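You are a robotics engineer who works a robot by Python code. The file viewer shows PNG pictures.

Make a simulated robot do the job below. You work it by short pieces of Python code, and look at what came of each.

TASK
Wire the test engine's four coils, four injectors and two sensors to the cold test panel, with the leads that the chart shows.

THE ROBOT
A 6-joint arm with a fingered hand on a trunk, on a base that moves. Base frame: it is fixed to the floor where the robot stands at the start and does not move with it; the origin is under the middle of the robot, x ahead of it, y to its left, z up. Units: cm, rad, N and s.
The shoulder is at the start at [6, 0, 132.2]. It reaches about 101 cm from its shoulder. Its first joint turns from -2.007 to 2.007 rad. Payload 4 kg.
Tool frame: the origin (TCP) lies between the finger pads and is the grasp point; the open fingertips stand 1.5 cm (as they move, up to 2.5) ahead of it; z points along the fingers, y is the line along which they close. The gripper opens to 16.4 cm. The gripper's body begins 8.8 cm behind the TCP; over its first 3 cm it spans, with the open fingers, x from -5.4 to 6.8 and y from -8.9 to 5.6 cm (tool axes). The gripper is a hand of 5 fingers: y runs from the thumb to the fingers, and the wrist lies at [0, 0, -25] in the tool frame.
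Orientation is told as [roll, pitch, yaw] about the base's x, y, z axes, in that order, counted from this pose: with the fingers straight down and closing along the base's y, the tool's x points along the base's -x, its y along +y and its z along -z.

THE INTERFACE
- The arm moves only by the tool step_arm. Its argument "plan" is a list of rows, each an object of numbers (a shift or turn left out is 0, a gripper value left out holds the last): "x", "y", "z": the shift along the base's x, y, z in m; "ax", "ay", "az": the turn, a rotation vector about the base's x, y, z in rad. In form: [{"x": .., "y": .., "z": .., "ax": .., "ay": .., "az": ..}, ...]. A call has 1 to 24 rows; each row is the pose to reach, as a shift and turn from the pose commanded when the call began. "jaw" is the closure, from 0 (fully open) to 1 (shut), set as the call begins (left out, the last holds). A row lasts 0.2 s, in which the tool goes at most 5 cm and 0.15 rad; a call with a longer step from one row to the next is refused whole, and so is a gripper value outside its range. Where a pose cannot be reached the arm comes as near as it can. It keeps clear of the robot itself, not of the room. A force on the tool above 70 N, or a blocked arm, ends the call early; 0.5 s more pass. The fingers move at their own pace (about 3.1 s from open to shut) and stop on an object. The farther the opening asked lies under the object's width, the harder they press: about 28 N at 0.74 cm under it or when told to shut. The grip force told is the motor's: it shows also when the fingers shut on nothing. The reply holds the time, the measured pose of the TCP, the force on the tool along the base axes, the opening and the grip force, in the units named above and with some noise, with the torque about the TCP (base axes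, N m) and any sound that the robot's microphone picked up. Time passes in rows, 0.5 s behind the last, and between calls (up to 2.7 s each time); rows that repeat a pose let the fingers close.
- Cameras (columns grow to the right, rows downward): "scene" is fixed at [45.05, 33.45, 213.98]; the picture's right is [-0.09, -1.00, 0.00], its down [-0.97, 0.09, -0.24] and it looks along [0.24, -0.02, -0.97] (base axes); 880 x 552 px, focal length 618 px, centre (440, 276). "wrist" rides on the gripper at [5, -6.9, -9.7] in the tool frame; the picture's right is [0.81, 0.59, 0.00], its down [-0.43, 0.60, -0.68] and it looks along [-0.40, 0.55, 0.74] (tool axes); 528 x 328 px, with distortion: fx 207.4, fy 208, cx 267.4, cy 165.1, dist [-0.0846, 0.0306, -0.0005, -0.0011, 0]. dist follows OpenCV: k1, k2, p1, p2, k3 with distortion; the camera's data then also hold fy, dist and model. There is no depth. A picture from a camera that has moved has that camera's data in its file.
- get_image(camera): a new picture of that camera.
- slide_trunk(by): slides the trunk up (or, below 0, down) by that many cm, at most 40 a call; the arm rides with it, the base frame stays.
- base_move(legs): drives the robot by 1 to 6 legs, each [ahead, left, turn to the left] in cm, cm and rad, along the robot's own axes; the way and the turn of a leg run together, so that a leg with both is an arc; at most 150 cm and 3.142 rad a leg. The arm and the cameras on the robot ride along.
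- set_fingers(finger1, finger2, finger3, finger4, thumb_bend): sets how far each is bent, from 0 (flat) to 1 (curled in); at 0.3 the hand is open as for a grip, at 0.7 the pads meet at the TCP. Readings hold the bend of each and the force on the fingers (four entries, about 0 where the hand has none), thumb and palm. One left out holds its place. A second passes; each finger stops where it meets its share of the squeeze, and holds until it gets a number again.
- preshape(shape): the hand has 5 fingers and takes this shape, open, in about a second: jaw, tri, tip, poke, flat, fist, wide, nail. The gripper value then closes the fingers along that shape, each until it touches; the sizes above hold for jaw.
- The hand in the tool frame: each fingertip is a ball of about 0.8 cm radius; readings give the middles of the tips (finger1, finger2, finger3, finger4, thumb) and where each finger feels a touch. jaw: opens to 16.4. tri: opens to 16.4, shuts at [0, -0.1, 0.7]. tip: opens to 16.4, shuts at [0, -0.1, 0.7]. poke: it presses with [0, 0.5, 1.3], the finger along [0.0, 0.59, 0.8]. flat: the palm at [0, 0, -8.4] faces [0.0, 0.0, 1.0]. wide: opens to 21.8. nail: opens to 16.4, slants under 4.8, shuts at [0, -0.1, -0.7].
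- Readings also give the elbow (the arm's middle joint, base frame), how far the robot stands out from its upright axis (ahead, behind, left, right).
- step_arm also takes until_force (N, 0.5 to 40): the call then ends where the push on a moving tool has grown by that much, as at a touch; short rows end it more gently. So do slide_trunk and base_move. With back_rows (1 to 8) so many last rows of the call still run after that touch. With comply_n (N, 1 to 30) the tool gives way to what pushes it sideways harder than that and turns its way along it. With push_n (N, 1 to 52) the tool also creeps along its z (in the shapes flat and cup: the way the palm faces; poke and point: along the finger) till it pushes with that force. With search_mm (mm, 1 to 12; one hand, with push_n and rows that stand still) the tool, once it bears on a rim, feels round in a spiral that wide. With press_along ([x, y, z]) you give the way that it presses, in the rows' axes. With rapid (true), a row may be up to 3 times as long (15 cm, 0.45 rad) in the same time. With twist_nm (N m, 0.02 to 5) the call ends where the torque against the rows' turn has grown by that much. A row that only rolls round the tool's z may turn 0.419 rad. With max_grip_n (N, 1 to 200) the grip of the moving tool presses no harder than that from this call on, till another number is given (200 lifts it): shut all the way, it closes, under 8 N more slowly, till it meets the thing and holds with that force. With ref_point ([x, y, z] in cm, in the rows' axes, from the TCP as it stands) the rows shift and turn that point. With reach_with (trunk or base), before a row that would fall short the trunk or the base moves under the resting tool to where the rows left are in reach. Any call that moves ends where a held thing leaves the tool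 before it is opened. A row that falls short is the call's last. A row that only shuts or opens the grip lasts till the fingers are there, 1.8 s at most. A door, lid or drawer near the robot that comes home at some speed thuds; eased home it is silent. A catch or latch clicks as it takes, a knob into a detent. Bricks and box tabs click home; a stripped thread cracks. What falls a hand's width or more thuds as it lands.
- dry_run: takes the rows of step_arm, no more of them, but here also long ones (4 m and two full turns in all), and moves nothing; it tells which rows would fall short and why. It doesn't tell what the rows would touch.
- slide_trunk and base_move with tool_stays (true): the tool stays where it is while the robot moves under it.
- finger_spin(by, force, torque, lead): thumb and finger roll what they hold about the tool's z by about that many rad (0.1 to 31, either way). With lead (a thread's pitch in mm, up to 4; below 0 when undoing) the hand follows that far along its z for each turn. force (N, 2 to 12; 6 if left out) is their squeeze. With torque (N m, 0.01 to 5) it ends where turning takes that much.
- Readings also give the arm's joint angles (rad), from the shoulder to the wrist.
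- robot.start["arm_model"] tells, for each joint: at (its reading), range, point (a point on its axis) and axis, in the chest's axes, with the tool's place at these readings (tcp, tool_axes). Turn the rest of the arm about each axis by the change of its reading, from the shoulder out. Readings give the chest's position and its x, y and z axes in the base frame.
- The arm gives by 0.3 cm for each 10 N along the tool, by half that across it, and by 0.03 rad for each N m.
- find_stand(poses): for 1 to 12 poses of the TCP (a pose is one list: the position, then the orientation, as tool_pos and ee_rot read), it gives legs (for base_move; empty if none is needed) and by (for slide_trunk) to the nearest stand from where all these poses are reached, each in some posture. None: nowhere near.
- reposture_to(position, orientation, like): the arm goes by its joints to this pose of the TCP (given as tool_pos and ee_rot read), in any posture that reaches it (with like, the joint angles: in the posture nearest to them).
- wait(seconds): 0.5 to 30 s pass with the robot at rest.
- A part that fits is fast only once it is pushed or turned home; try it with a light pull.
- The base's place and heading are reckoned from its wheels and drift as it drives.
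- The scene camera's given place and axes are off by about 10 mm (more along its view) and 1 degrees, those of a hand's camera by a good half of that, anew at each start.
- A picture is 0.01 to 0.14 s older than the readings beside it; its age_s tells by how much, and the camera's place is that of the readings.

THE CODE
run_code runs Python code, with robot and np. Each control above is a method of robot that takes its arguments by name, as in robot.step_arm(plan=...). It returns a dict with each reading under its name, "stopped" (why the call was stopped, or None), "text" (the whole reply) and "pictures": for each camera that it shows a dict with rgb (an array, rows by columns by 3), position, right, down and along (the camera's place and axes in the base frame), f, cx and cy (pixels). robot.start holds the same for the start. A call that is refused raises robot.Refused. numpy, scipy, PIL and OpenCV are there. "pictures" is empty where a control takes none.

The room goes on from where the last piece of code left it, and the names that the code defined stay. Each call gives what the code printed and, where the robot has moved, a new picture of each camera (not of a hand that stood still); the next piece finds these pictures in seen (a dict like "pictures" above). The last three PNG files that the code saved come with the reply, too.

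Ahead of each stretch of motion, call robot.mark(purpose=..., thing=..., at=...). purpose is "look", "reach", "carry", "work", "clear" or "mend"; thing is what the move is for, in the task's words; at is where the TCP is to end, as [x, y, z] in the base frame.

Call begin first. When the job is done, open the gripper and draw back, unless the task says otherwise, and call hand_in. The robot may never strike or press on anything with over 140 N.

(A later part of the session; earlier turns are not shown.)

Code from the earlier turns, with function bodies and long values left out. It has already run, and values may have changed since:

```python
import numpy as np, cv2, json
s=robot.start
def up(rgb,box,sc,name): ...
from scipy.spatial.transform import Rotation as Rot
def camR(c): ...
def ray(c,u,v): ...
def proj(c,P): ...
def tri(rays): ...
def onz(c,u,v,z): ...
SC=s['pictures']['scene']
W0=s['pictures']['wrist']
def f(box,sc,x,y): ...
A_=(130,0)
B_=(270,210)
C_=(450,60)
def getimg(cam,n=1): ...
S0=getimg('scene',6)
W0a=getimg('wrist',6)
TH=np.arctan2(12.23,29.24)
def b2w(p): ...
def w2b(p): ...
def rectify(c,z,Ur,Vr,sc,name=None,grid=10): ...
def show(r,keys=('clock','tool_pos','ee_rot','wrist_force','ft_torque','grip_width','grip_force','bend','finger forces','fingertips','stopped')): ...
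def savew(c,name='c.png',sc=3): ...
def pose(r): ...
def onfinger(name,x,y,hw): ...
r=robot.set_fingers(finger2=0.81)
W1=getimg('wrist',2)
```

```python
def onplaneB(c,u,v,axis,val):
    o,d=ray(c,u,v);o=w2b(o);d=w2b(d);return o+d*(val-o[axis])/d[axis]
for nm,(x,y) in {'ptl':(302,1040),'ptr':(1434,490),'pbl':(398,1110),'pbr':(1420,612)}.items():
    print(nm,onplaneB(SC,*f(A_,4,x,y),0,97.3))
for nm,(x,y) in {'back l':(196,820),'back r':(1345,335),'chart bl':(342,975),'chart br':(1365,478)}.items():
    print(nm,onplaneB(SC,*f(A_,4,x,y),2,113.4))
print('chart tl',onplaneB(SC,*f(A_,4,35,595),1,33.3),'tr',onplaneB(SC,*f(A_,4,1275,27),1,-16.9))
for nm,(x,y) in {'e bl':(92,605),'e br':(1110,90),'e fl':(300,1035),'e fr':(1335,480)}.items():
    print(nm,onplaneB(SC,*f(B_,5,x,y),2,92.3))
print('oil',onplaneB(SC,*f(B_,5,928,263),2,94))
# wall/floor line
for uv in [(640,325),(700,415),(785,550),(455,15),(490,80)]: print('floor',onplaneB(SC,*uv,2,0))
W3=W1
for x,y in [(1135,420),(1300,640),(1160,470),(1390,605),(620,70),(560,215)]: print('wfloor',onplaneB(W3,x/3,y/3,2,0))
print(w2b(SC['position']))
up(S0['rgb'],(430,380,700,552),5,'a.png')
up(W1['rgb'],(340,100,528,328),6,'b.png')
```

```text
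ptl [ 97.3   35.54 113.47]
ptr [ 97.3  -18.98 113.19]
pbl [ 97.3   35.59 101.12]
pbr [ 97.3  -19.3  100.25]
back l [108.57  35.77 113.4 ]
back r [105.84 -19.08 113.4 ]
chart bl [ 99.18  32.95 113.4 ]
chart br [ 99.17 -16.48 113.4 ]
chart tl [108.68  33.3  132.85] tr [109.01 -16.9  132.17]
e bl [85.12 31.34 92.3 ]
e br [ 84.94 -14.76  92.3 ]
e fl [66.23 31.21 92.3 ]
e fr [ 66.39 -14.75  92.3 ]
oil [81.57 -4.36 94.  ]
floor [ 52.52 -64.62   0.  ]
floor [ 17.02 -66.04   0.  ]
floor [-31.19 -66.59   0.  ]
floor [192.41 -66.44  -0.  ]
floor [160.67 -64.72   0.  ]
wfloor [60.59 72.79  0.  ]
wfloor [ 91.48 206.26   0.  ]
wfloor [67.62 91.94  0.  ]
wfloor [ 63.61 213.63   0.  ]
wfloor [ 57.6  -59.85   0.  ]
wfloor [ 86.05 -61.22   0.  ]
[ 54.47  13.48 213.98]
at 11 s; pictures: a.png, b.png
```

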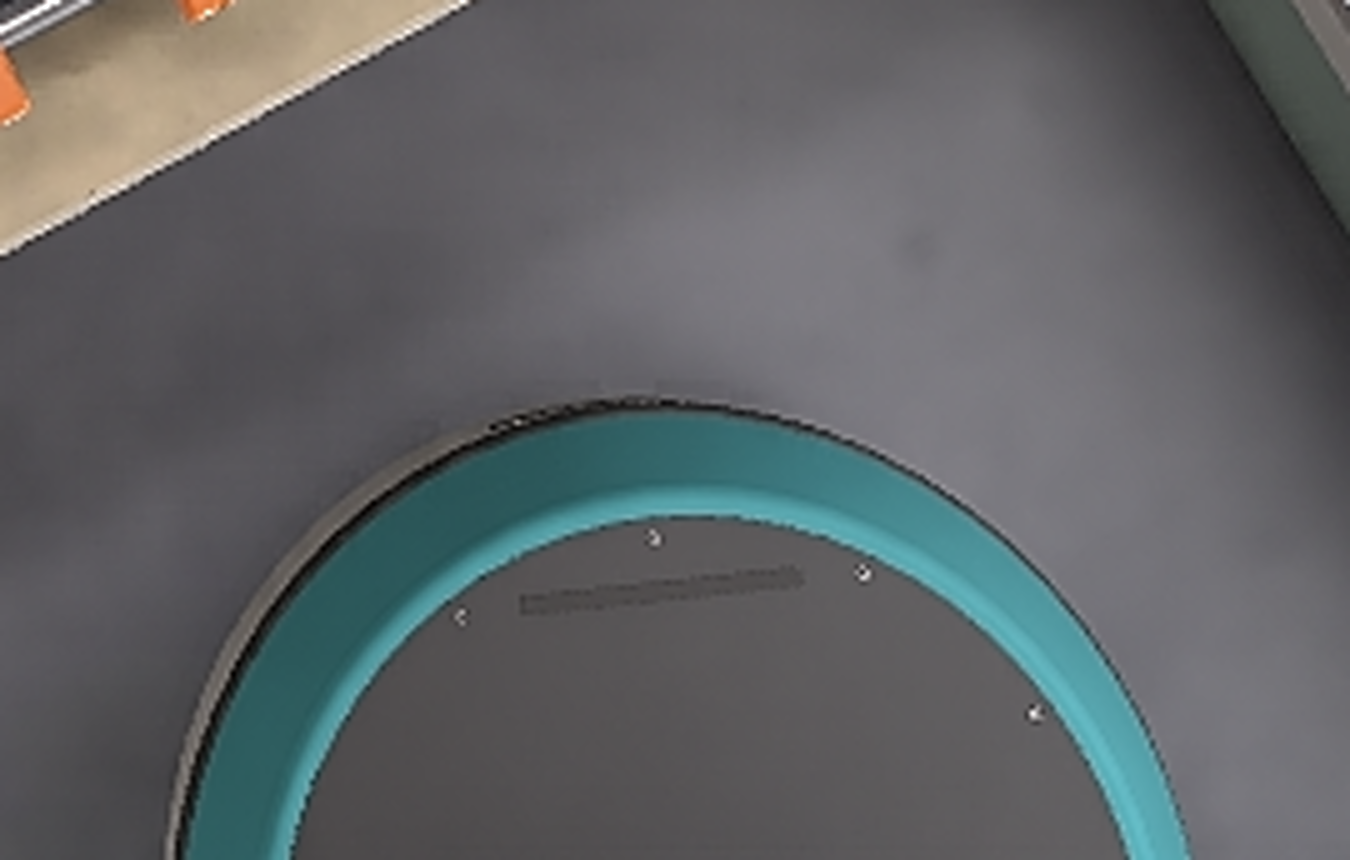

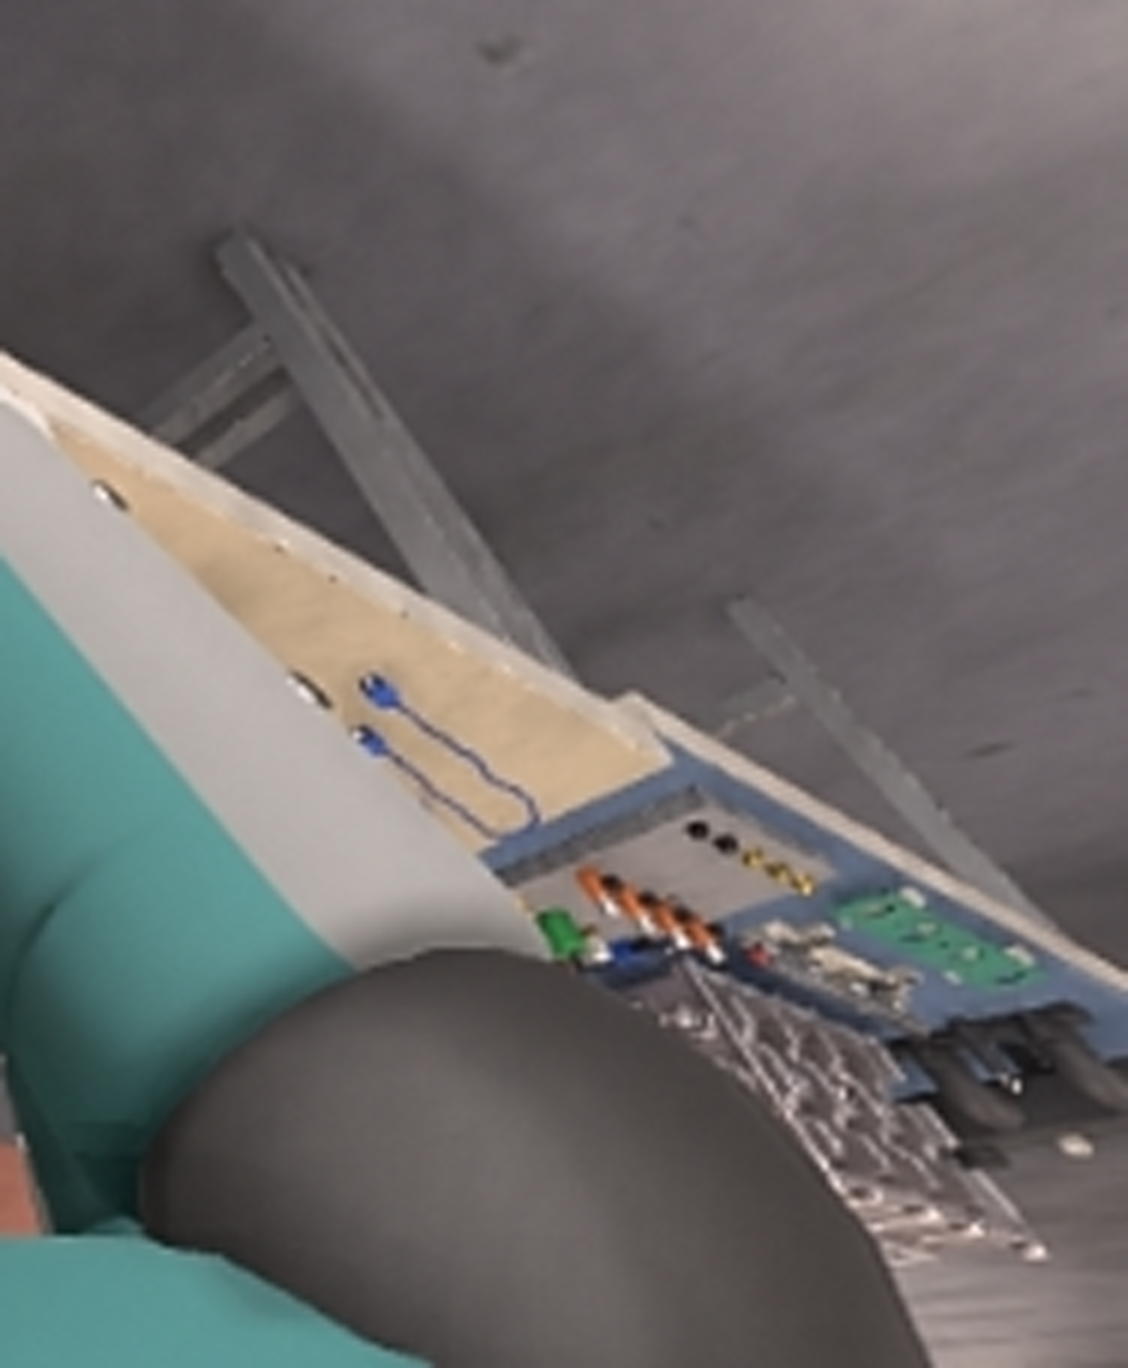

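```python
AM=s['arm_model'];JI=[0,1,3,4,5,6]
QLO=np.array(AM['range'])[JI,0];QHI=np.array(AM['range'])[JI,1]
L1=np.hypot(np.hypot(20.17-5.85,-7.22+.01),31.66);L2=np.hypot(np.hypot(47.29-20.17,-20.79+7.22),31.7-4.7)
A1=np.arctan2(np.hypot(20.17-5.85,-7.21),31.66)-0.35954   # offset of upper arm
A2=np.arctan2(np.hypot(47.29-20.17,-13.57),-27.0)-0.35954-2.03558
print(L1,L2,A1,A2)
def Rz(a): c,s_=np.cos(a),np.sin(a);return np.array([[c,-s_,0],[s_,c,0],[0,0,1.]])
def Ry(a): c,s_=np.cos(a),np.sin(a);return np.array([[c,0,s_],[0,1,0],[-s_,0,c]])
def Rx(a): c,s_=np.cos(a),np.sin(a);return np.array([[1,0,0],[0,c,-s_],[0,s_,c]])
q0=np.array(AM['at'])[JI]
_R=Rz(-q0[0])@Ry(q0[1]+q0[2])@Rz(q0[3])@Ry(q0[4])@Rz(q0[5])
_T=_R.T@np.array(AM['tool_axes']).T; ROFF=np.arctan2(_T[1,0],_T[0,0]);print(_T,ROFF)
SH=np.array([5.86,0,0.04])
def fk(q):
    R1=Rz(-q[0]);e=SH+R1@Ry(q[1]+A1)@[0,0,L1];w=e+R1@Ry(q[1]+q[2]+A2)@[0,0,L2]
    R=R1@Ry(q[1]+q[2])@Rz(q[3])@Ry(q[4])@Rz(q[5]+ROFF)
    return w+25*R[:,2],R,e,w
print(fk(q0))
def wrap(a): return (a+np.pi)%(2*np.pi)-np.pi
def ik(p,R):
    w=p-25*R[:,2]-SH;q1=-np.arctan2(w[1],w[0]);rr=np.hypot(w[0],w[1]);D=np.hypot(rr,w[2])
    c=(D*D-L1*L1-L2*L2)/(2*L1*L2)
    if abs(c)>1: return []
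    g=np.arccos(c);a=np.arctan2(rr,w[2])-np.arctan2(L2*np.sin(g),L1+L2*np.cos(g))
    q2=a-A1;q3=a+g-A2-q2
    M=(Rz(-q1)@Ry(q2+q3)).T@R
    b=np.arccos(np.clip(M[2,2],-1,1));out=[]
    for sg in(1,-1):
        a4=np.arctan2(sg*M[1,2],sg*M[0,2]);a6=np.arctan2(sg*M[2,1],-sg*M[2,0])
        out.append(np.array([q1,q2,q3,a4,sg*b,wrap(a6-ROFF)]))
    return out
print(ik(*fk(q0)[:2]),q0)
def margin(q): return float(np.min(np.minimum(q-QLO,QHI-q)))
TILT=np.radians(42)
ETOP=np.array([np.cos(np.radians(18)),np.sin(np.radians(18)),0]);EZ=np.array([0,0,1.])
def GR(t=None):
    t=TILT if t is None else t
    p=np.cos(t)*ETOP+np.sin(t)*EZ;n=np.sin(t)*ETOP-np.cos(t)*EZ;return np.array([p,np.cross(n,p),n]).T
G0=-0.55*ETOP+0.7*EZ
def toolfor(P,Rg,t=None,g0=None):
    R=Rg@GR(t).T;return np.asarray(P,float)-R@(G0 if g0 is None else g0),R
def flat(yaw): return Rz(yaw)
RPANEL=np.eye(3)
def rdown(az=0): return Rz(az)@np.array([[0,0,-1.],[0,-1,0],[-1,0,0]]).T   # p=-Z, l=-V, n=-U
print(rdown(),np.linalg.det(rdown()))
def inchest(p,R,st):
    Rb=Rz(st[2]);return Rb.T@(p-np.array([st[0],st[1],st[3]])),Rb.T@R
def sol(P,Rg,st,t=None):
    return ik(*inchest(*toolfor(P,Rg,t),st))
d=np.radians
tasks={'R1a':([77.3,-35.3,73],flat(d(57))),'R1b':([83.8,-32.8,73],flat(d(60))),'R2a':([96,-28.4,73],flat(d(47))),'R2b':([103,-27,73],flat(d(46))),
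'Ya':([84.5,-49.2,73],flat(d(-137))),'Yb':([77.6,-50.3,73],flat(d(-137))),'G':([108.3,-31.2,73],flat(d(90))),
'c3':([74.2,2.6,97.5],rdown()),'c4':([74.2,-7.9,97.5],rdown()),'cam':([69.6,-12.4,97],rdown()),'i4':([60.9,-7.9,86],rdown()),'i3':([60.9,2.6,86],rdown()),
'pB':([95.4,21.2,104.1],RPANEL),'pCAM':([95.4,-15,104.1],RPANEL),'out':([75,-42,73],flat(d(-90))),'in':([75,-38,73],flat(d(90)))}
for st in [(20,-10,0,132),(25,-15,0,125),(30,-15,0,125),(25,-25,0,125),(36,-28,0,125)]:
    print(st)
    for k,(P,Rg) in tasks.items():
        print('  ',k,[ (np.round(q,2),round(margin(q),2)) for q in sol(P,Rg,st) if margin(q)>-0.3])
```

```text
]), -0.18), (array([-0.13,  1.28,  2.45,  0.1 , -1.42, -1.81]), -0.01)]
   i3 [(array([-0.68,  1.21,  2.39, -2.62,  1.22,  1.56]), 0.18), (array([-0.68,  1.21,  2.39,  0.52, -1.22, -1.58]), 0.18)]
   pB [(array([-0.53,  0.93,  1.45, -1.3 ,  0.36,  2.95]), 0.05), (array([-0.53,  0.93,  1.45,  1.85, -0.36, -0.19]), 1.02)]
   pCAM [(array([ 0.09,  0.76,  1.79,  2.71,  0.15, -1.53]), 0.15), (array([ 0.09,  0.76,  1.79, -0.43, -0.15,  1.61]), 0.78)]
   out [(array([ 0.3 ,  1.53,  1.31, -1.51,  0.69, -2.36]), 0.65), (array([ 0.3 ,  1.53,  1.31,  1.63, -0.69,  0.79]), 0.72)]
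   in []
(25, -15, 0, 125)
   R1a [(array([ 0.74,  1.32,  1.52,  1.11,  0.83, -1.48]), 0.59), (array([ 0.74,  1.32,  1.52, -2.03, -0.83,  1.66]), 0.59)]
   R1b [(array([ 0.63,  1.38,  1.35,  1.08,  0.86, -1.33]), 0.56), (array([ 0.63,  1.38,  1.35, -2.07, -0.86,  1.81]), 0.56)]
   R2a [(array([ 0.45,  1.46,  1.15,  1.26,  0.74, -1.07]), 0.68), (array([ 0.45,  1.46,  1.15, -1.88, -0.74,  2.07]), 0.68)]
   R2b [(array([ 0.38,  1.61,  0.8 ,  1.11,  0.76, -0.78]), 0.65), (array([ 0.38,  1.61,  0.8 , -2.03, -0.76,  2.37]), 0.64)]
   Ya []
   Yb [(array([ 0.38,  1.56,  0.91, -0.72,  1.16, -2.55]), 0.26), (array([ 0.38,  1.56,  0.91,  2.42, -1.16,  0.59]), 0.26)]
   G []
   c3 [(array([-0.64,  0.51,  2.5 , -2.43,  0.74,  1.15]), 0.06), (array([-0.64,  0.51,  2.5 ,  0.71, -0.74, -2.  ]), 0.06)]
   c4 [(array([-0.29,  0.48,  2.63, -2.84,  0.81,  1.24]), -0.06), (array([-0.29,  0.48,  2.63,  0.3 , -0.81, -1.9 ]), -0.06)]
   cam [(array([-0.13,  0.49,  2.76, -3.02,  0.95,  1.27]), -0.2), (array([-0.13,  0.49,  2.76,  0.12, -0.95, -1.87]), -0.2)]
   i4 [(array([-0.59,  1.09,  2.67, -2.71,  1.38,  1.59]), -0.11), (array([-0.59,  1.09,  2.67,  0.44, -1.38, -1.55]), -0.11)]
   i3 [(array([-1.03,  0.96,  2.54, -2.32,  1.06,  1.61]), 0.03), (array([-1.03,  0.96,  2.54,  0.82, -1.06, -1.53]), 0.03)]
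   pB [(array([-0.65,  0.77,  1.54, -1.12,  0.47,  2.85]), 0.16), (array([-0.65,  0.77,  1.54,  2.02, -0.47, -0.29]), 0.84)]
   pCAM [(array([-0.  ,  0.51,  2.  ,  3.14,  0.1 , -1.89]), -0.28), (array([-0.  ,  0.51,  2.  , -0.  , -0.1 ,  1.26]), 0.57)]
   out [(array([ 0.23,  1.27,  1.71, -1.61,  0.71, -2.13]), 0.7), (array([ 0.23,  1.27,  1.71,  1.53, -0.71,  1.01]), 0.7)]
   in [(array([ 0.73,  1.46,  1.15,  0.58,  1.15, -1.46]), 0.27), (array([ 0.73,  1.46,  1.15, -2.56, -1.15,  1.68]), 0.27)]
(30, -15, 0, 125)
   R1a [(array([ 0.82,  1.29,  1.65,  1.13,  0.8 , -1.6 ]), 0.61), (array([ 0.82,  1.29,  1.65, -2.02, -0.8 ,  1.54]), 0.61)]
   R1b [(array([ 0.69,  1.33,  1.51,  1.11,  0.83, -1.47]), 0.59), (array([ 0.69,  1.33,  1.51, -2.03, -0.83,  1.67]), 0.59)]
   R2a [(array([ 0.49,  1.38,  1.35,  1.37,  0.72, -1.26]), 0.69), (array([ 0.49,  1.38,  1.35, -1.78, -0.72,  1.88]), 0.69)]
   R2b [(array([ 0.41,  1.48,  1.1 ,  1.26,  0.72, -1.02]), 0.7), (array([ 0.41,  1.48,  1.1 , -1.88, -0.72,  2.13]), 0.7)]
   Ya [(array([ 0.36,  1.61,  0.8 , -0.69,  1.21, -2.58]), 0.2), (array([ 0.36,  1.61,  0.8 ,  2.45, -1.21,  0.56]), 0.2)]
   Yb [(array([ 0.42,  1.45,  1.17, -0.8 ,  1.03, -2.45]), 0.38), (array([ 0.42,  1.45,  1.17,  2.34, -1.03,  0.69]), 0.38)]
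   G []
   c3 [(array([-0.75,  0.48,  2.61, -2.36,  0.8 ,  1.21]), -0.04), (array([-0.75,  0.48,  2.61,  0.78, -0.8 , -1.93]), -0.04)]
   c4 [(array([-0.36,  0.46,  2.75, -2.8 ,  0.91,  1.29]), -0.19), (array([-0.36,  0.46,  2.75,  0.34, -0.91, -1.85]), -0.19)]
   cam []
   i4 [(array([-0.91,  1.19,  2.72, -2.51,  1.4 ,  1.84]), -0.15), (array([-0.91,  1.19,  2.72,  0.63, -1.4 , -1.3 ]), -0.15)]
   i3 [(array([-1.26,  0.99,  2.58, -2.17,  1.03,  1.73]), -0.01), (array([-1.26,  0.99,  2.58,  0.97, -1.03, -1.41]), -0.01)]
   pB [(array([-0.7 ,  0.68,  1.7 , -1.25,  0.47,  3.03]), -0.02), (array([-0.7 ,  0.68,  1.7 ,  1.9 , -0.47, -0.11]), 0.87)]
   pCAM [(array([-0.  ,  0.42,  2.16,  3.14,  0.17, -1.89]), -0.28), (array([-0.  ,  0.42,  2.16, -0.  , -0.17,  1.26]), 0.41)]
   out [(array([ 0.26,  1.25,  1.85, -1.78,  0.72, -1.95]), 0.69), (array([ 0.26,  1.25,  1.85,  1.37, -0.72,  1.19]), 0.69)]
   in [(array([ 0.79,  1.39,  1.32,  0.56,  1.07, -1.55]), 0.34), (array([ 0.79,  1.39,  1.32, -2.58, -1.07,  1.6 ]), 0.28)]
(25, -25, 0, 125)
   R1a [(array([ 0.58,  1.27,  1.73,  1.41,  0.75, -1.67]), 0.67), (array([ 0.58,  1.27,  1.73, -1.73, -0.75,  1.47]), 0.67)]
   R1b [(array([ 0.46,  1.31,  1.55,  1.33,  0.76, -1.48]), 0.66), (array([ 0.46,  1.31,  1.55, -1.81, -0.76,  1.66]), 0.66)]
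   R2a [(array([ 0.28,  1.39,  1.32,  1.51,  0.64, -1.21]), 0.77), (array([ 0.28,  1.39,  1.32, -1.64, -0.64,  1.93]), 0.77)]
   R2b [(array([ 0.23,  1.52,  1.01,  1.31,  0.64, -0.89]), 0.78), (array([ 0.23,  1.52,  1.01, -1.83, -0.64,  2.25]), 0.75)]
   Ya [(array([ 0.19,  1.7 ,  0.6 , -0.59,  1.37, -2.55]), 0.05), (array([ 0.19,  1.7 ,  0.6 ,  2.56, -1.37,  0.6 ]), 0.05)]
   Yb [(array([ 0.23,  1.48,  1.09, -0.66,  1.13, -2.4 ]), 0.28), (array([ 0.23,  1.48,  1.09,  2.48, -1.13,  0.74]), 0.28)]
   G []
   c3 [(array([-0.86,  0.58,  2.31, -2.07,  0.69,  0.96]), 0.26), (array([-0.86,  0.58,  2.31,  1.08, -0.69, -2.19]), 0.26)]
   c4 [(array([-0.62,  0.51,  2.51, -2.45,  0.74,  1.15]), 0.05), (array([-0.62,  0.51,  2.51,  0.69, -0.74, -1.99]), 0.05)]
   cam [(array([-0.58,  0.49,  2.67, -2.57,  0.86,  1.27]), -0.11), (array([-0.58,  0.49,  2.67,  0.57, -0.86, -1.87]), -0.11)]
   i4 [(array([-1.02,  0.97,  2.55, -2.34,  1.07,  1.62]), 0.02), (array([-1.02,  0.97,  2.55,  0.8 , -1.07, -1.52]), 0.02)]
   i3 [(array([-1.2 ,  0.92,  2.34, -2.03,  0.88,  1.4 ]), 0.23), (array([-1.2 ,  0.92,  2.34,  1.11, -0.88, -1.74]), 0.23)]
   pB [(array([-0.77,  0.94,  1.23, -0.93,  0.62,  2.71]), 0.3), (array([-0.77,  0.94,  1.23,  2.21, -0.62, -0.44]), 0.65)]
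   pCAM [(array([-0.21,  0.53,  1.96, -2.07,  0.16, -2.8 ]), 0.2), (array([-0.21,  0.53,  1.96,  1.07, -0.16,  0.34]), 0.61)]
   out [(array([ 0.  ,  1.26,  1.74, -1.43,  0.74, -2.09]), 0.67), (array([ 0.  ,  1.26,  1.74,  1.71, -0.74,  1.06]), 0.67)]
   in [(array([ 0.59,  1.35,  1.43,  0.74,  0.97, -1.52]), 0.44), (array([ 0.59,  1.35,  1.43, -2.41, -0.97,  1.62]), 0.44)]
(36, -28, 0, 125)
   R1a [(array([ 0.68,  1.23,  2.02,  1.59,  0.73, -2.06]), 0.54), (array([ 0.68,  1.23,  2.02, -1.55, -0.73,  1.09]), 0.54)]
   R1b [(array([ 0.52,  1.24,  1.9 ,  1.57,  0.73, -1.88]), 0.67), (array([ 0.52,  1.24,  1.9 , -1.58, -0.73,  1.26]), 0.67)]
   R2a [(array([ 0.29,  1.27,  1.73,  1.87,  0.68, -1.68]), 0.73), (array([ 0.29,  1.27,  1.73, -1.27, -0.68,  1.46]), 0.73)]
   R2b [(array([ 0.22,  1.32,  1.52,  1.77,  0.62, -1.44]), 0.79), (array([ 0.22,  1.32,  1.52, -1.37, -0.62,  1.7 ]), 0.79)]
   Ya [(array([ 0.18,  1.39,  1.32, -0.67,  1.04, -2.28]), 0.38), (array([ 0.18,  1.39,  1.32,  2.47, -1.04,  0.86]), 0.38)]
   Yb [(array([ 0.22,  1.31,  1.58, -0.78,  0.9 , -2.16]), 0.51), (array([ 0.22,  1.31,  1.58,  2.36, -0.9 ,  0.98]), 0.5)]
   G []
   c3 [(array([-1.17,  0.55,  2.4 , -1.79,  0.78,  1.  ]), 0.16), (array([-1.17,  0.55,  2.4 ,  1.35, -0.78, -2.14]), 0.16)]
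   c4 [(array([-1.  ,  0.47,  2.66, -2.13,  0.83,  1.25]), -0.09), (array([-1.  ,  0.47,  2.66,  1.01, -0.83, -1.9 ]), -0.09)]
   cam [(array([-1.08,  0.49,  2.81, -2.17,  0.92,  1.43]), -0.24), (array([-1.08,  0.49,  2.81,  0.97, -0.92, -1.71]), -0.24)]
   i4 [(array([-1.59,  0.97,  2.55, -1.87,  0.89,  1.75]), 0.02), (array([-1.59,  0.97,  2.55,  1.27, -0.89, -1.39]), 0.02)]
   i3 [(array([-1.58,  0.92,  2.31, -1.64,  0.84,  1.38]), 0.25), (array([-1.58,  0.92,  2.31,  1.5 , -0.84, -1.76]), 0.25)]
   pB [(array([-0.93,  0.8 ,  1.47, -1.05,  0.67,  2.98]), 0.02), (array([-0.93,  0.8 ,  1.47,  2.09, -0.67, -0.16]), 0.75)]
   pCAM [(array([-0.34,  0.35,  2.28, -2.26,  0.29, -2.49]), 0.29), (array([-0.34,  0.35,  2.28,  0.88, -0.29,  0.66]), 0.29)]
   out [(array([-0.08,  1.23,  2.04, -1.63,  0.73, -1.69]), 0.53), (array([-0.08,  1.23,  2.04,  1.51, -0.73,  1.45]), 0.53)]
   in [(array([ 0.68,  1.26,  1.79,  0.81,  0.8 , -1.78]), 0.62), (array([ 0.68,  1.26,  1.79, -2.33, -0.8 ,  1.36]), 0.53)]
at 11 s; pictures: none, as the robot has not moved
```

```python
print(L1,L2,A1,A2,ROFF,fk(q0)[0])
for c in (W0,W0a,W1,getimg('wrist'),getimg('wrist')): print(np.round(c['position'],3).tolist(),np.round(c['along'],4).tolist(),np.round(c['right'],4).tolist())
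rr=robot.get_image(camera='wrist');print({k:v for k,v in rr.items() if k!='pictures'})
tasks['pC']=([95.4,16,104.1],RPANEL)
def best(keys,Us,Vs,Zs,T=None,hd=0):
    T=tasks if T is None else T
    res=[]
    for U in Us:
        for V in Vs:
            for Z in Zs:
                m=[max([margin(q) for q in sol(*T[k],(U,V,hd,Z))]+[-1]) for k in keys]
                res.append((min(m),U,V,Z,keys[int(np.argmin(m))]))
    res.sort(reverse=True);return res[:5]
print(best(['R1a','R1b','R2a','R2b','out','in','c3','c4','pB','pC'],range(10,38,2),range(-30,0,2),range(112,146,3)))
print(best(['R1a','R1b','R2a','R2b','Yb','out','in','c3','c4','cam','pB','pC','pCAM'],range(10,38,2),range(-30,0,2),range(112,146,3)))
```

```text
35.48805573710682 40.60343950947998 0.10921564151774477 -0.09687230448849204 1.5709150124339049 [ 47.31 -20.78 -20.3 ]
[42.57, -27.81, 121.46] [0.3972, 0.5485, -0.7358] [-0.809, 0.5879, 0.0016]
[42.57, -27.81, 121.46] [0.3972, 0.5485, -0.7358] [-0.809, 0.5879, 0.0016]
[42.5, -27.7, 121.64] [0.3983, 0.5473, -0.7361] [-0.8085, 0.5885, 0.0001]
[42.5, -27.7, 121.64] [0.3983, 0.5473, -0.7361] [-0.8085, 0.5885, 0.0001]
[42.5, -27.7, 121.64] [0.3983, 0.5473, -0.7361] [-0.8085, 0.5885, 0.0001]
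{'stopped': None, 'text': 'taken', 'taken': ''}
[(0.3633719151413479, 32, -30, 145, 'c4'), (0.3390483453239699, 34, -30, 145, 'c4'), (0.3309768431380702, 32, -28, 145, 'c4'), (0.32337312354742265, 30, -30, 142, 'c4'), (0.31755366999733114, 36, -30, 145, 'c4')]
[(0.2530755336693624, 32, -30, 145, 'cam'), (0.2347794587393932, 34, -30, 145, 'cam'), (0.22606206067298684, 32, -28, 145, 'cam'), (0.21957291110243293, 36, -30, 145, 'cam'), (0.20745274331425323, 34, -28, 145, 'cam')]
at 11 s; pictures: none, as the robot has not moved
```

```python
for st in [(31,-26,0,132),(31,-26,0,138),(31,-26,0,143),(28,-26,0,138)]:
    print(st,{k:round(max([margin(q) for q in sol(*tasks[k],st)]+[-1]),2) for k in tasks})
```

```text
(31, -26, 0, 132) {'R1a': 0.68, 'R1b': 0.68, 'R2a': 0.76, 'R2b': 0.8, 'Ya': 0.23, 'Yb': 0.42, 'G': -1, 'c3': 0.26, 'c4': 0.05, 'cam': -0.09, 'i4': 0.16, 'i3': 0.35, 'pB': 0.83, 'pCAM': 0.44, 'out': 0.68, 'in': 0.54, 'pC': 0.9}
(31, -26, 0, 138) {'R1a': 0.68, 'R1b': 0.67, 'R2a': 0.76, 'R2b': 0.8, 'Ya': -1, 'Yb': 0.39, 'G': -1, 'c3': 0.36, 'c4': 0.16, 'cam': 0.04, 'i4': 0.31, 'i3': 0.5, 'pB': 0.86, 'pCAM': 0.5, 'out': 0.68, 'in': 0.53, 'pC': 0.91}
(31, -26, 0, 143) {'R1a': 0.68, 'R1b': 0.67, 'R2a': 0.77, 'R2b': 0.43, 'Ya': -1, 'Yb': 0.32, 'G': -1, 'c3': 0.46, 'c4': 0.27, 'cam': 0.16, 'i4': 0.36, 'i3': 0.51, 'pB': 0.87, 'pCAM': 0.56, 'out': 0.68, 'in': 0.5, 'pC': 0.92}
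(28, -26, 0, 138) {'R1a': 0.68, 'R1b': 0.67, 'R2a': 0.77, 'R2b': 0.58, 'Ya': -1, 'Yb': 0.29, 'G': -1, 'c3': 0.4, 'c4': 0.21, 'cam': 0.08, 'i4': 0.31, 'i3': 0.49, 'pB': 0.86, 'pCAM': 0.59, 'out': 0.68, 'in': 0.48, 'pC': 0.93}
at 11 s; pictures: none, as the robot has not moved
```

```python
LOG=[];STAND=0
def rec(r):
    global ST
    if 'tool_pos' in r: ST=r
    return r
def snap(n=3,tag=''):
    c=getimg('wrist',n);c['st']={k:v for k,v in ST.items() if k!='pictures'};c['stand']=STAND;c['tag']=tag;LOG.append(c);return c
rec(r);snap(4,'start')
def leg_for(dx,dy,th):
    if abs(th)<1e-6: return [dx,dy,0.]
    V=np.array([[np.sin(th),-(1-np.cos(th))],[1-np.cos(th),np.sin(th)]])/th
    a=np.linalg.solve(V,[dx,dy]);return [float(a[0]),float(a[1]),float(th)]
tgt=b2w([30,-26,0]);leg=leg_for(tgt[0],tgt[1],TH);print(leg)
robot.mark(purpose="reach",thing="red lead for coil 3",at=b2w([77,-45,112]).tolist())
r=rec(robot.base_move(legs=[leg]));STAND=1;show(r,('clock','tool_pos','ee_rot','robot x, y, heading','chest position','chest axes','joint angles','stopped'))
r=rec(robot.slide_trunk(by=6));show(r,('clock','tool_pos','ee_rot','robot x, y, heading','chest position','fingertips','stopped'))
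print(w2b(r['tool_pos']),w2b(r['chest position']))
c=snap(4,'above R1');savew(c)
```

```text
[34.756585582472354, -19.716827783462048, 0.39615024319850234]
clock 13.8
tool_pos [89.98, -12.69, 111.71]
ee_rot [0.002, 0.003, 0.401]
robot x, y, heading [38.01, -12.24, 0.4]
chest position [38.38, -11.94, 132.26]
chest axes [[0.9214, 0.3886, -0.0014], [-0.3886, 0.9214, 0.0], [0.0013, 0.0006, 1.0]]
joint angles [0.466, 0.358, 0.0, 2.037, -0.002, 0.749, -2.035]
stopped None
clock 15.1
tool_pos [89.94, -12.72, 117.81]
ee_rot [0.002, 0.003, 0.401]
robot x, y, heading [38.02, -12.25, 0.4]
chest position [38.44, -11.86, 138.23]
fingertips [[-2.02, 0.74, -4.92], [-0.35, -0.2, -0.6], [-1.72, 2.35, 0.78], [1.47, 0.27, -2.13], [-0.01, -2.54, 0.45]]
stopped None
[ 78.07 -46.44 117.81] [ 30.89 -25.77 138.23]
at 15 s; pictures: scene, wrist, c.png
```

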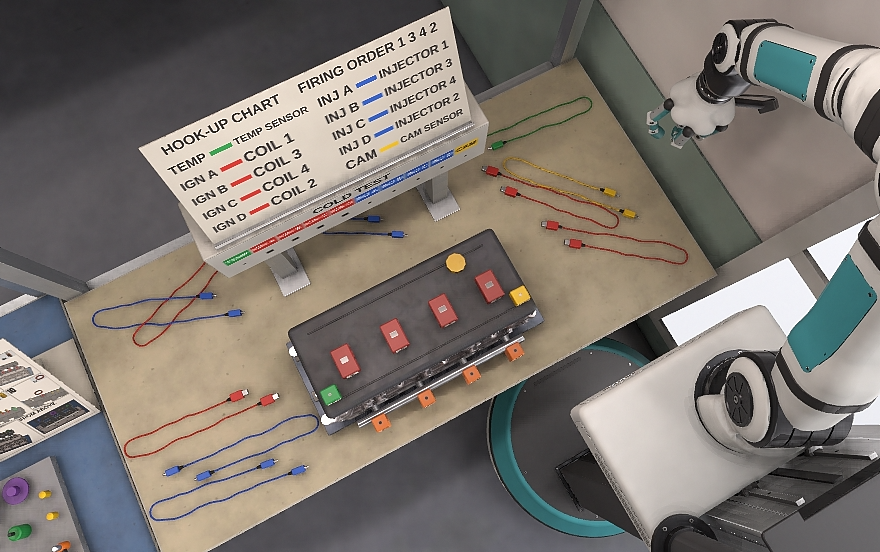

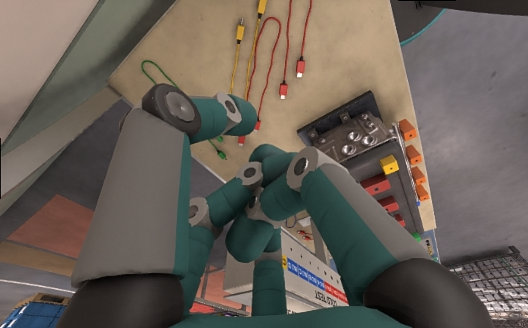

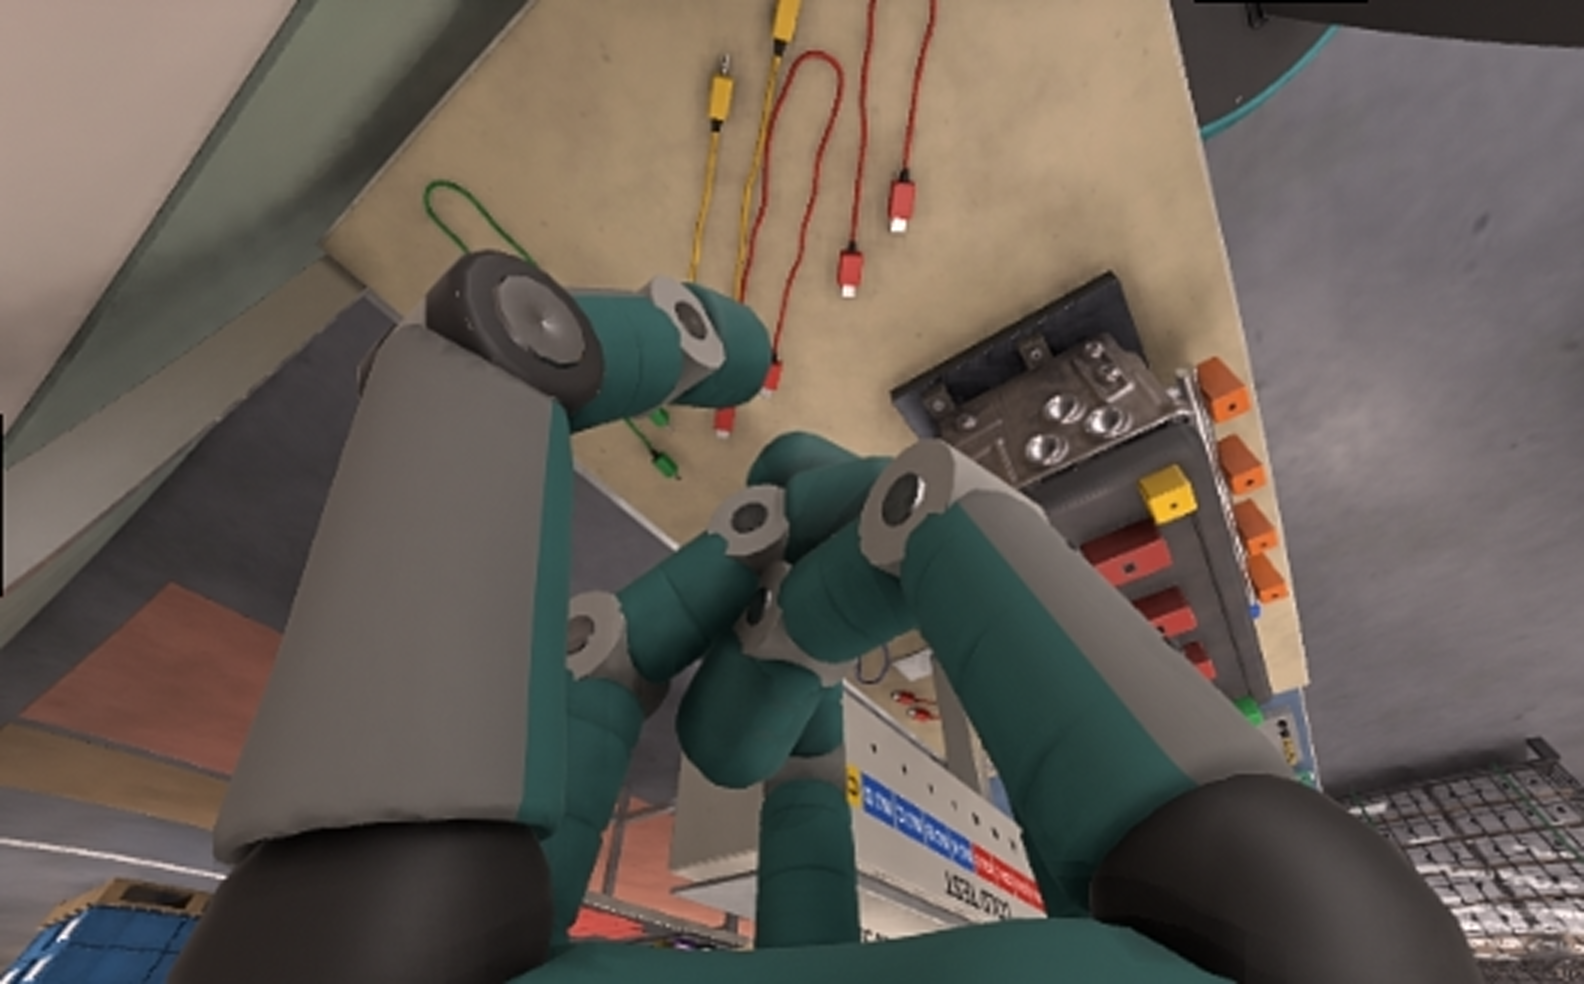

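```python
from scipy.interpolate import CubicSpline,PchipInterpolator
Sn=seen['scene']
for uv in [(571,411),(765,305),(650,550)]: print(onplaneB(Sn,*uv,2,126)-w2b(ST['chest position']))
# bench frame <- reported frame (per stand): p_b = RB^T p + off, with small yaw
REG={0:np.zeros(3),1:np.zeros(3)}
def regR(k=None):
    g=REG[STAND if k is None else k];return Rz(-TH+g[2]),np.array([g[0],g[1],0.])
def toB(p,R=None,k=None):
    A,o=regR(k);p=A@np.asarray(p,float)+o;return p if R is None else (p,A@R)
def toW(p,R=None,k=None):
    A,o=regR(k);p=A.T@(np.asarray(p,float)-o);return p if R is None else (p,A.T@R)
def chestB(st=None):
    st=ST if st is None else st
    C=np.array(st['chest axes']).T;u_,_,v_=np.linalg.svd(C);return toB(st['chest position'],u_@v_)
def curq(): return np.array(ST['joint angles'])[JI]
def curB(): return toB(*pose(ST))
def fkB(q,ch=None):
    c,C=chestB() if ch is None else ch;p,R,e,w=fk(q);return c+C@p,C@R,c+C@e,c+C@w
def ikB(p,R,ch=None):
    c,C=chestB() if ch is None else ch;return ik(C.T@(p-c),C.T@R)
ZT=71.9
BOX={'table':([55,-61,66],[120.5,78,ZT]),'engine':([65.8,-15.5,70],[85.2,31.5,92.5]),'plate':([64,-19.5,70],[87,36,73.2]),
'panel':([97.3,-19.4,100.5],[108,35.8,113.4]),'legR':([99,-13.7,70],[105,-9,101]),'legL':([99,25.6,70],[105,30.5,101]),
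'wall':([-100,-80,0],[200,-65,250]),'postR':([118,-62,70],[126,-54,200]),'postL':([118,71,70],[126,80,200]),'oil':([79.3,-6.6,92],[83.8,-2.1,94.6]),
'cam':([68,-14,92],[71.2,-10.8,95]),'temp':([68,26.7,92],[71.2,29.9,95]),'rail':([61.5,-11.5,79],[66,28,82]),'poster':([90,79,70],[115,130,115])}
for i,V in enumerate([23.8,13.2,2.6,-7.9]):
    BOX['coil%d'%(i+1)]=([71,V-1.8,92],[77.2,V+1.8,95.5]);BOX['inj%d'%(i+1)]=([59.3,V-1.6,78],[62.5,V+1.6,84.1])
for i in range(8): BOX['chart%d'%i]=([99+i*1.22,-17,113+i*2.45],[101.5+i*1.22,33.4,115.5+i*2.45])
def fp(az,r,z): a=np.radians(az);return [r*np.cos(a),r*np.sin(a),z]
HS=[]
for az,pts in [(-90,[(2.4,.7,.8),(3.9,-.8,.9),(6.0,-3.6,1.1),(5,-6.5,1.1)]),(126,[(2.4,.7,.8),(3.9,-.8,.9),(6.0,-3.6,1.1),(5,-6.5,1.1)]),(-18,[(3.1,-3.6,1.05),(3.8,-6.5,1.1)]),(54,[(-.4,-.7,.8),(1.5,-1.2,.9),(4.4,-3.4,1.05),(4.4,-6.5,1.1)]),(198,[(.4,-2,.9),(3.7,-3.4,1.05),(4,-6.5,1.1)])]:
    for r_,z_,rad in pts: HS.append(fp(az,r_,z_)+[rad])
for az in(-90,-18,54,126,198): HS.append(fp(az,3.6,-10.6)+[2.2])
HS+=[[0,0,-12,4.5],[5,-6.9,-11,2.4],[4,-5.5,-14.5,2.2],[0,0,-18,4.5],[0,0,-25,6.]]
HS=np.array(HS)
def clearance(q,ch=None,skip=(),detail=False):
    p,R,e,w=fkB(q,ch)
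    C=np.vstack([p+HS[:,:3]@R.T]+[w+(e-w)*a for a in(.15,.3,.5,.75,1)]);rad=np.r_[HS[:,3],5.5,5.5,6,6.5,7.5]
    bestv=(1e9,'',0)
    for k,(lo,hi) in BOX.items():
        if k in skip: continue
        dd=np.maximum(np.array(lo)-C,C-np.array(hi));ds=np.linalg.norm(np.maximum(dd,0),axis=1)+np.minimum(dd.max(1),0)-rad
        i=int(np.argmin(ds))
        if ds[i]<bestv[0]: bestv=(round(float(ds[i]),2),k,i)
    return bestv
def pinchB(q,ch=None):
    p,R,_,_=fkB(q,ch);return p+R@G0
def pickq(P,Rg,sg=None,t=None,ch=None,near=None):
    S=ikB(*toolfor(P,Rg,t),ch)
    if sg is not None: S=[q for q in S if np.sign(q[4])==sg]
    S=[q for q in S if margin(q)>0.0]
    if not S: return None
    near=curq() if near is None else near
    return min(S,key=lambda q:np.abs(q-near).sum())
def path(q0,q1,via=(),prof=None,N=80,ch=None,wvia=None):
    """pinch point on a spline through via; wrist joints blend linearly (prof: knots of blend over path share)"""
    ch=chestB() if ch is None else ch
    pts=np.array([pinchB(q0,ch)]+[np.array(v,float) for v in via]+[pinchB(q1,ch)])
    L=np.r_[0,np.cumsum(np.linalg.norm(np.diff(pts,axis=0),axis=1)**.75+1e-6)];L/=L[-1]
    sp=PchipInterpolator(L,pts) if len(pts)>2 else (lambda u:pts[0]+(pts[1]-pts[0])*u)
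    if prof is None: bl=lambda u:u
    else: bl=PchipInterpolator([0]+[a for a,b in prof]+[1],[0]+[b for a,b in prof]+[1])
    Q=[q0.copy()];q=q0.copy()
    for u in np.linspace(0,1,N+1)[1:]:
        b=float(bl(u));q=q.copy();q[3:]=q0[3:]+(q1[3:]-q0[3:])*b
        if wvia is not None: q[3:]+=np.array(wvia)*np.sin(np.pi*b)
        P=sp(u)
        for it in range(25):
            e=P-pinchB(q,ch)
            if np.linalg.norm(e)<1e-3: break
            J=np.array([(pinchB(q+1e-4*np.eye(6)[j],ch)-(P-e))/1e-4 for j in range(3)]).T
            q[:3]+=np.clip(J.T@np.linalg.solve(J@J.T+1.0*np.eye(3),e),-.2,.2)
        Q.append(q)
    return np.array(Q)
def check(Q,ch=None,skip=()):
    cl=[clearance(q,ch,skip) for q in Q];i=int(np.argmin([c[0] for c in cl]));m=[margin(q) for q in Q]
    mid=cl[4:-4];j=int(np.argmin([c[0] for c in mid]))
    print('clear',cl[i],'at',i,'| mid',mid[j],'at',j+4,'| margin',round(min(m),2),'at',int(np.argmin(m)),'| min|j6|',round(float(np.abs(Q[:,4]).min()),2),'maxdq',np.abs(np.diff(Q,axis=0)).max().round(2))
def rv(R): return Rot.from_matrix(R).as_rotvec()
def timed(Q,vmax=4.2,wmax=0.135,jmax=0.22,ch=None):
    F=[fkB(q,ch) for q in Q]
    ds=[max(np.linalg.norm(b[0]-a[0])/vmax,np.linalg.norm(rv(b[1]@a[1].T))/wmax,np.abs(qb-qa).max()/jmax,1e-6) for a,b,qa,qb in zip(F,F[1:],Q,Q[1:])]
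    S=np.r_[0,np.cumsum(ds)];return S,F
def ease(total):
    n=max(1,int(np.ceil(total+1.0)))
    v=np.ones(n)
    if n>=3: v[0]=v[-1]=0.5
    return np.cumsum(v)/v.sum()*total
def row(dp,dR):
    a=rv(dR);return dict(x=dp[0]/100,y=dp[1]/100,z=dp[2]/100,ax=a[0],ay=a[1],az=a[2])
def poses_of(Q,end=None,**kw):
    """bench-frame tool poses per row; model error is blended out so that the path starts at the measured pose and ends at end"""
    S,F=timed(Q,**kw);p0,R0=curB()
    e0p,e0r=p0-F[0][0],rv(R0@F[0][1].T)
    e1p,e1r=(np.zeros(3),np.zeros(3)) if end is None else (end[0]-F[-1][0],rv(end[1]@F[-1][1].T))
    out=[]
    for sv in ease(S[-1]):
        q=np.array([np.interp(sv,S,Q[:,j]) for j in range(6)]);p,R,_,_=fkB(q);u=sv/S[-1]
        out.append((p+e0p*(1-u)+e1p*u,Rot.from_rotvec(e0r*(1-u)+e1r*u).as_matrix()@R))
    return out
def rows_of(P,start):
    p0,R0=toW(*start);out=[]
    for p,R in P:
        p,R=toW(p,R);out.append({k:float(v) for k,v in row(p-p0,R@R0.T).items()})
    return out
def run(P,thing=None,purpose=None,**kw):
    if purpose: robot.mark(purpose=purpose,thing=thing,at=[float(x) for x in toW(P[-1][0])])
    start=curB();n=len(P);k=int(np.ceil(n/24));i=0
    for j in range(k):
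        m=int(np.ceil((n-i)/(k-j)));seg=P[i:i+m];i+=m
        r=rec(robot.step_arm(plan=rows_of(seg,start),**kw));start=seg[-1]
        err=np.linalg.norm(curB()[0]-start[0])
        if r['stopped'] or err>1.5: print('!! stopped',r['stopped'],'err',round(err,2));break
    return r
def dry(P):
    idx=np.unique(np.linspace(0,len(P)-1,min(24,len(P))).round().astype(int))
    print(robot.dry_run(plan=rows_of([P[i] for i in idx],curB()))['text'])
print(fkB(curq())[0],curB()[0],rv(fkB(curq())[1]@curB()[1].T))
Pg=np.array([77.3,-35.3,ZT+0.85]);Rg=flat(d(57))
Pl=Pg+Rg@[-6,0,6]
q1=pickq(Pl,Rg,sg=1);print(q1,curq())
Q=path(curq(),q1,via=[Pl+Rg@[-3,0,14]]);check(Q)
P=poses_of(Q,end=toolfor(Pl,Rg));print(len(P));dry(P)
```

```text
[ 17.04  22.1  -12.23]
[ 16.78 -10.42 -12.23]
[ -3.28  22.09 -12.23]
[ 78.04 -46.43 117.84] [ 78.07 -46.44 117.81] [-0.  0. -0.]
[ 0.8   1.45  1.67  1.33  0.74 -1.86] [ 0.47  0.36  2.04 -0.    0.75 -2.04]
clear (2.18, 'wall', 26) at 52 | mid (2.18, 'wall', 26) at 52 | margin 0.53 at 1 | min|j6| 0.74 maxdq 0.02
16
every row is in reach
fingertips at the last pose, as now bent (base frame): [[84.4, -13.4, 82.1], [83.7, -9.3, 79.8], [86.6, -9.4, 78.5], [83.7, -9.0, 82.3], [81.5, -8.5, 78.7]]
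at 15 s; pictures: scene, wrist
```

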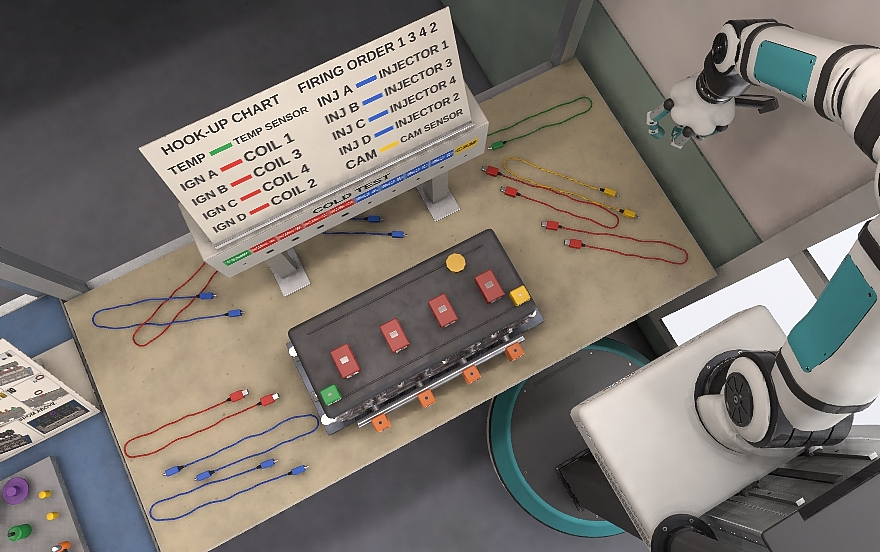

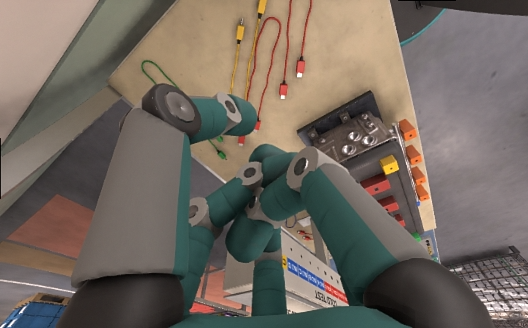

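```python
c1=LOG[-1]
def planeof(c,a,b):
    o,d1=ray(c,*a);_,d2=ray(c,*b);n=np.cross(d1,d2);return w2b(o),w2b(n/np.linalg.norm(n))
def line2(p1,p2,U):
    A=np.array([p1[1],p2[1],[1,0,0]]);return np.linalg.solve(A,[p1[1]@p1[0],p2[1]@p2[0],U])
pa=planeof(SC,(599,0),(760,252));pb=planeof(c1,(320/3,0),(0,420/3))
print(line2(pa,pb,70),line2(pa,pb,100))
for a,b in [(f(C_,5,628,918),(901/3,198/3)),(f(C_,5,513,827),(850/3,268/3)),(f(C_,5,799,662),(721/3,98/3)),(f(B_,5,1227,703),(1232/3,402/3)),(f(B_,5,1252,424),(1174/3,505/3)),(f(B_,5,1096,373),(1130/3,568/3))]:
    P_,e=tri([ray(SC,*a),ray(c1,b[0]-.33,b[1]-.33)]);print(w2b(P_),np.round(e,2))
up(c1['rgb'],(220,0,340,120),10,'a.png')
Pl=Pg+Rg@[-5,0,5.5]
q1=pickq(Pl,Rg,sg=1)
Q=path(curq(),q1,via=[Pl+[0,3,16]]);check(Q)
```

```text
[ 70.   -66.77  83.13] [100.   -68.6   81.67]
[ 76.52 -35.12  72.6 ] [0.6 0.6]
[ 83.23 -32.54  72.49] [0.42 0.42]
[ 84.15 -49.68  71.23] [0.52 0.52]
[60.56 -8.02 84.04] [0.52 0.52]
[ 69.23 -12.39  95.13] [0.35 0.35]
[73.91 -7.85 95.58] [0.26 0.26]
clear (5.42, 'table', 4) at 80 | mid (5.67, 'wall', 26) at 76 | margin 0.52 at 9 | min|j6| 0.74 maxdq 0.02
at 15 s; pictures: a.png
```

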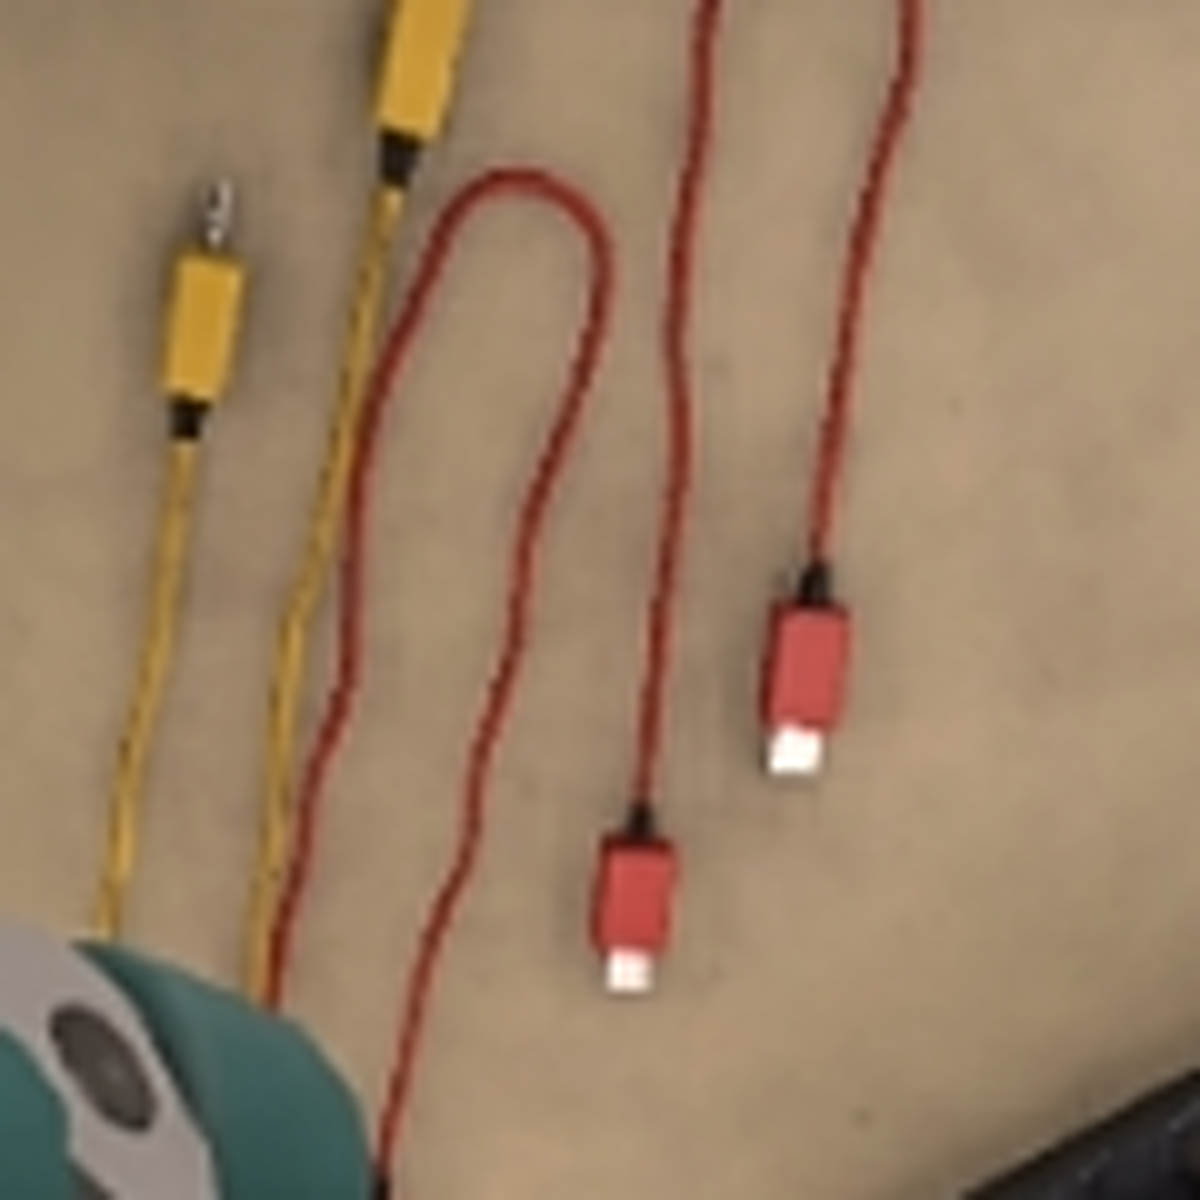

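```python
P=poses_of(Q,end=toolfor(Pl,Rg));print(len(P))
robot.mark(purpose="reach",thing="red lead for coil 4",at=[float(x) for x in toW(P[-1][0])])
r=run(P[:10]);c=snap(4,'way');savew(c,'a.png')
r=run(P[10:]);show(r);c=snap(5,'look R1a');savew(c)
print(curB()[0],P[-1][0],rv(curB()[1]@P[-1][1].T))
```

```text
16
clock 19.5
tool_pos [83.92, -7.65, 79.27]
ee_rot [0.274, 0.688, -1.336]
wrist_force [0.0, -0.4, 0.4]
ft_torque [-0.03, 0.05, -0.02]
grip_width 5.12
grip_force 0.0
bend [1.0, 0.78, 0.6, 0.87, 0.61]
finger forces [0.0, 0.1, 0.0, 0.1, 0.0, 0.1]
fingertips [[-2.02, 0.74, -4.92], [-0.35, -0.2, -0.6], [-1.72, 2.35, 0.78], [1.47, 0.27, -2.13], [-0.01, -2.54, 0.45]]
stopped None
>> joints allow a turn about the tool's z of: [4.887, -1.047]
[ 74.47 -39.44  79.27] [ 74.54 -39.54  79.14] [-0. -0.  0.]
at 20 s; pictures: scene, wrist, a.png, c.png
```

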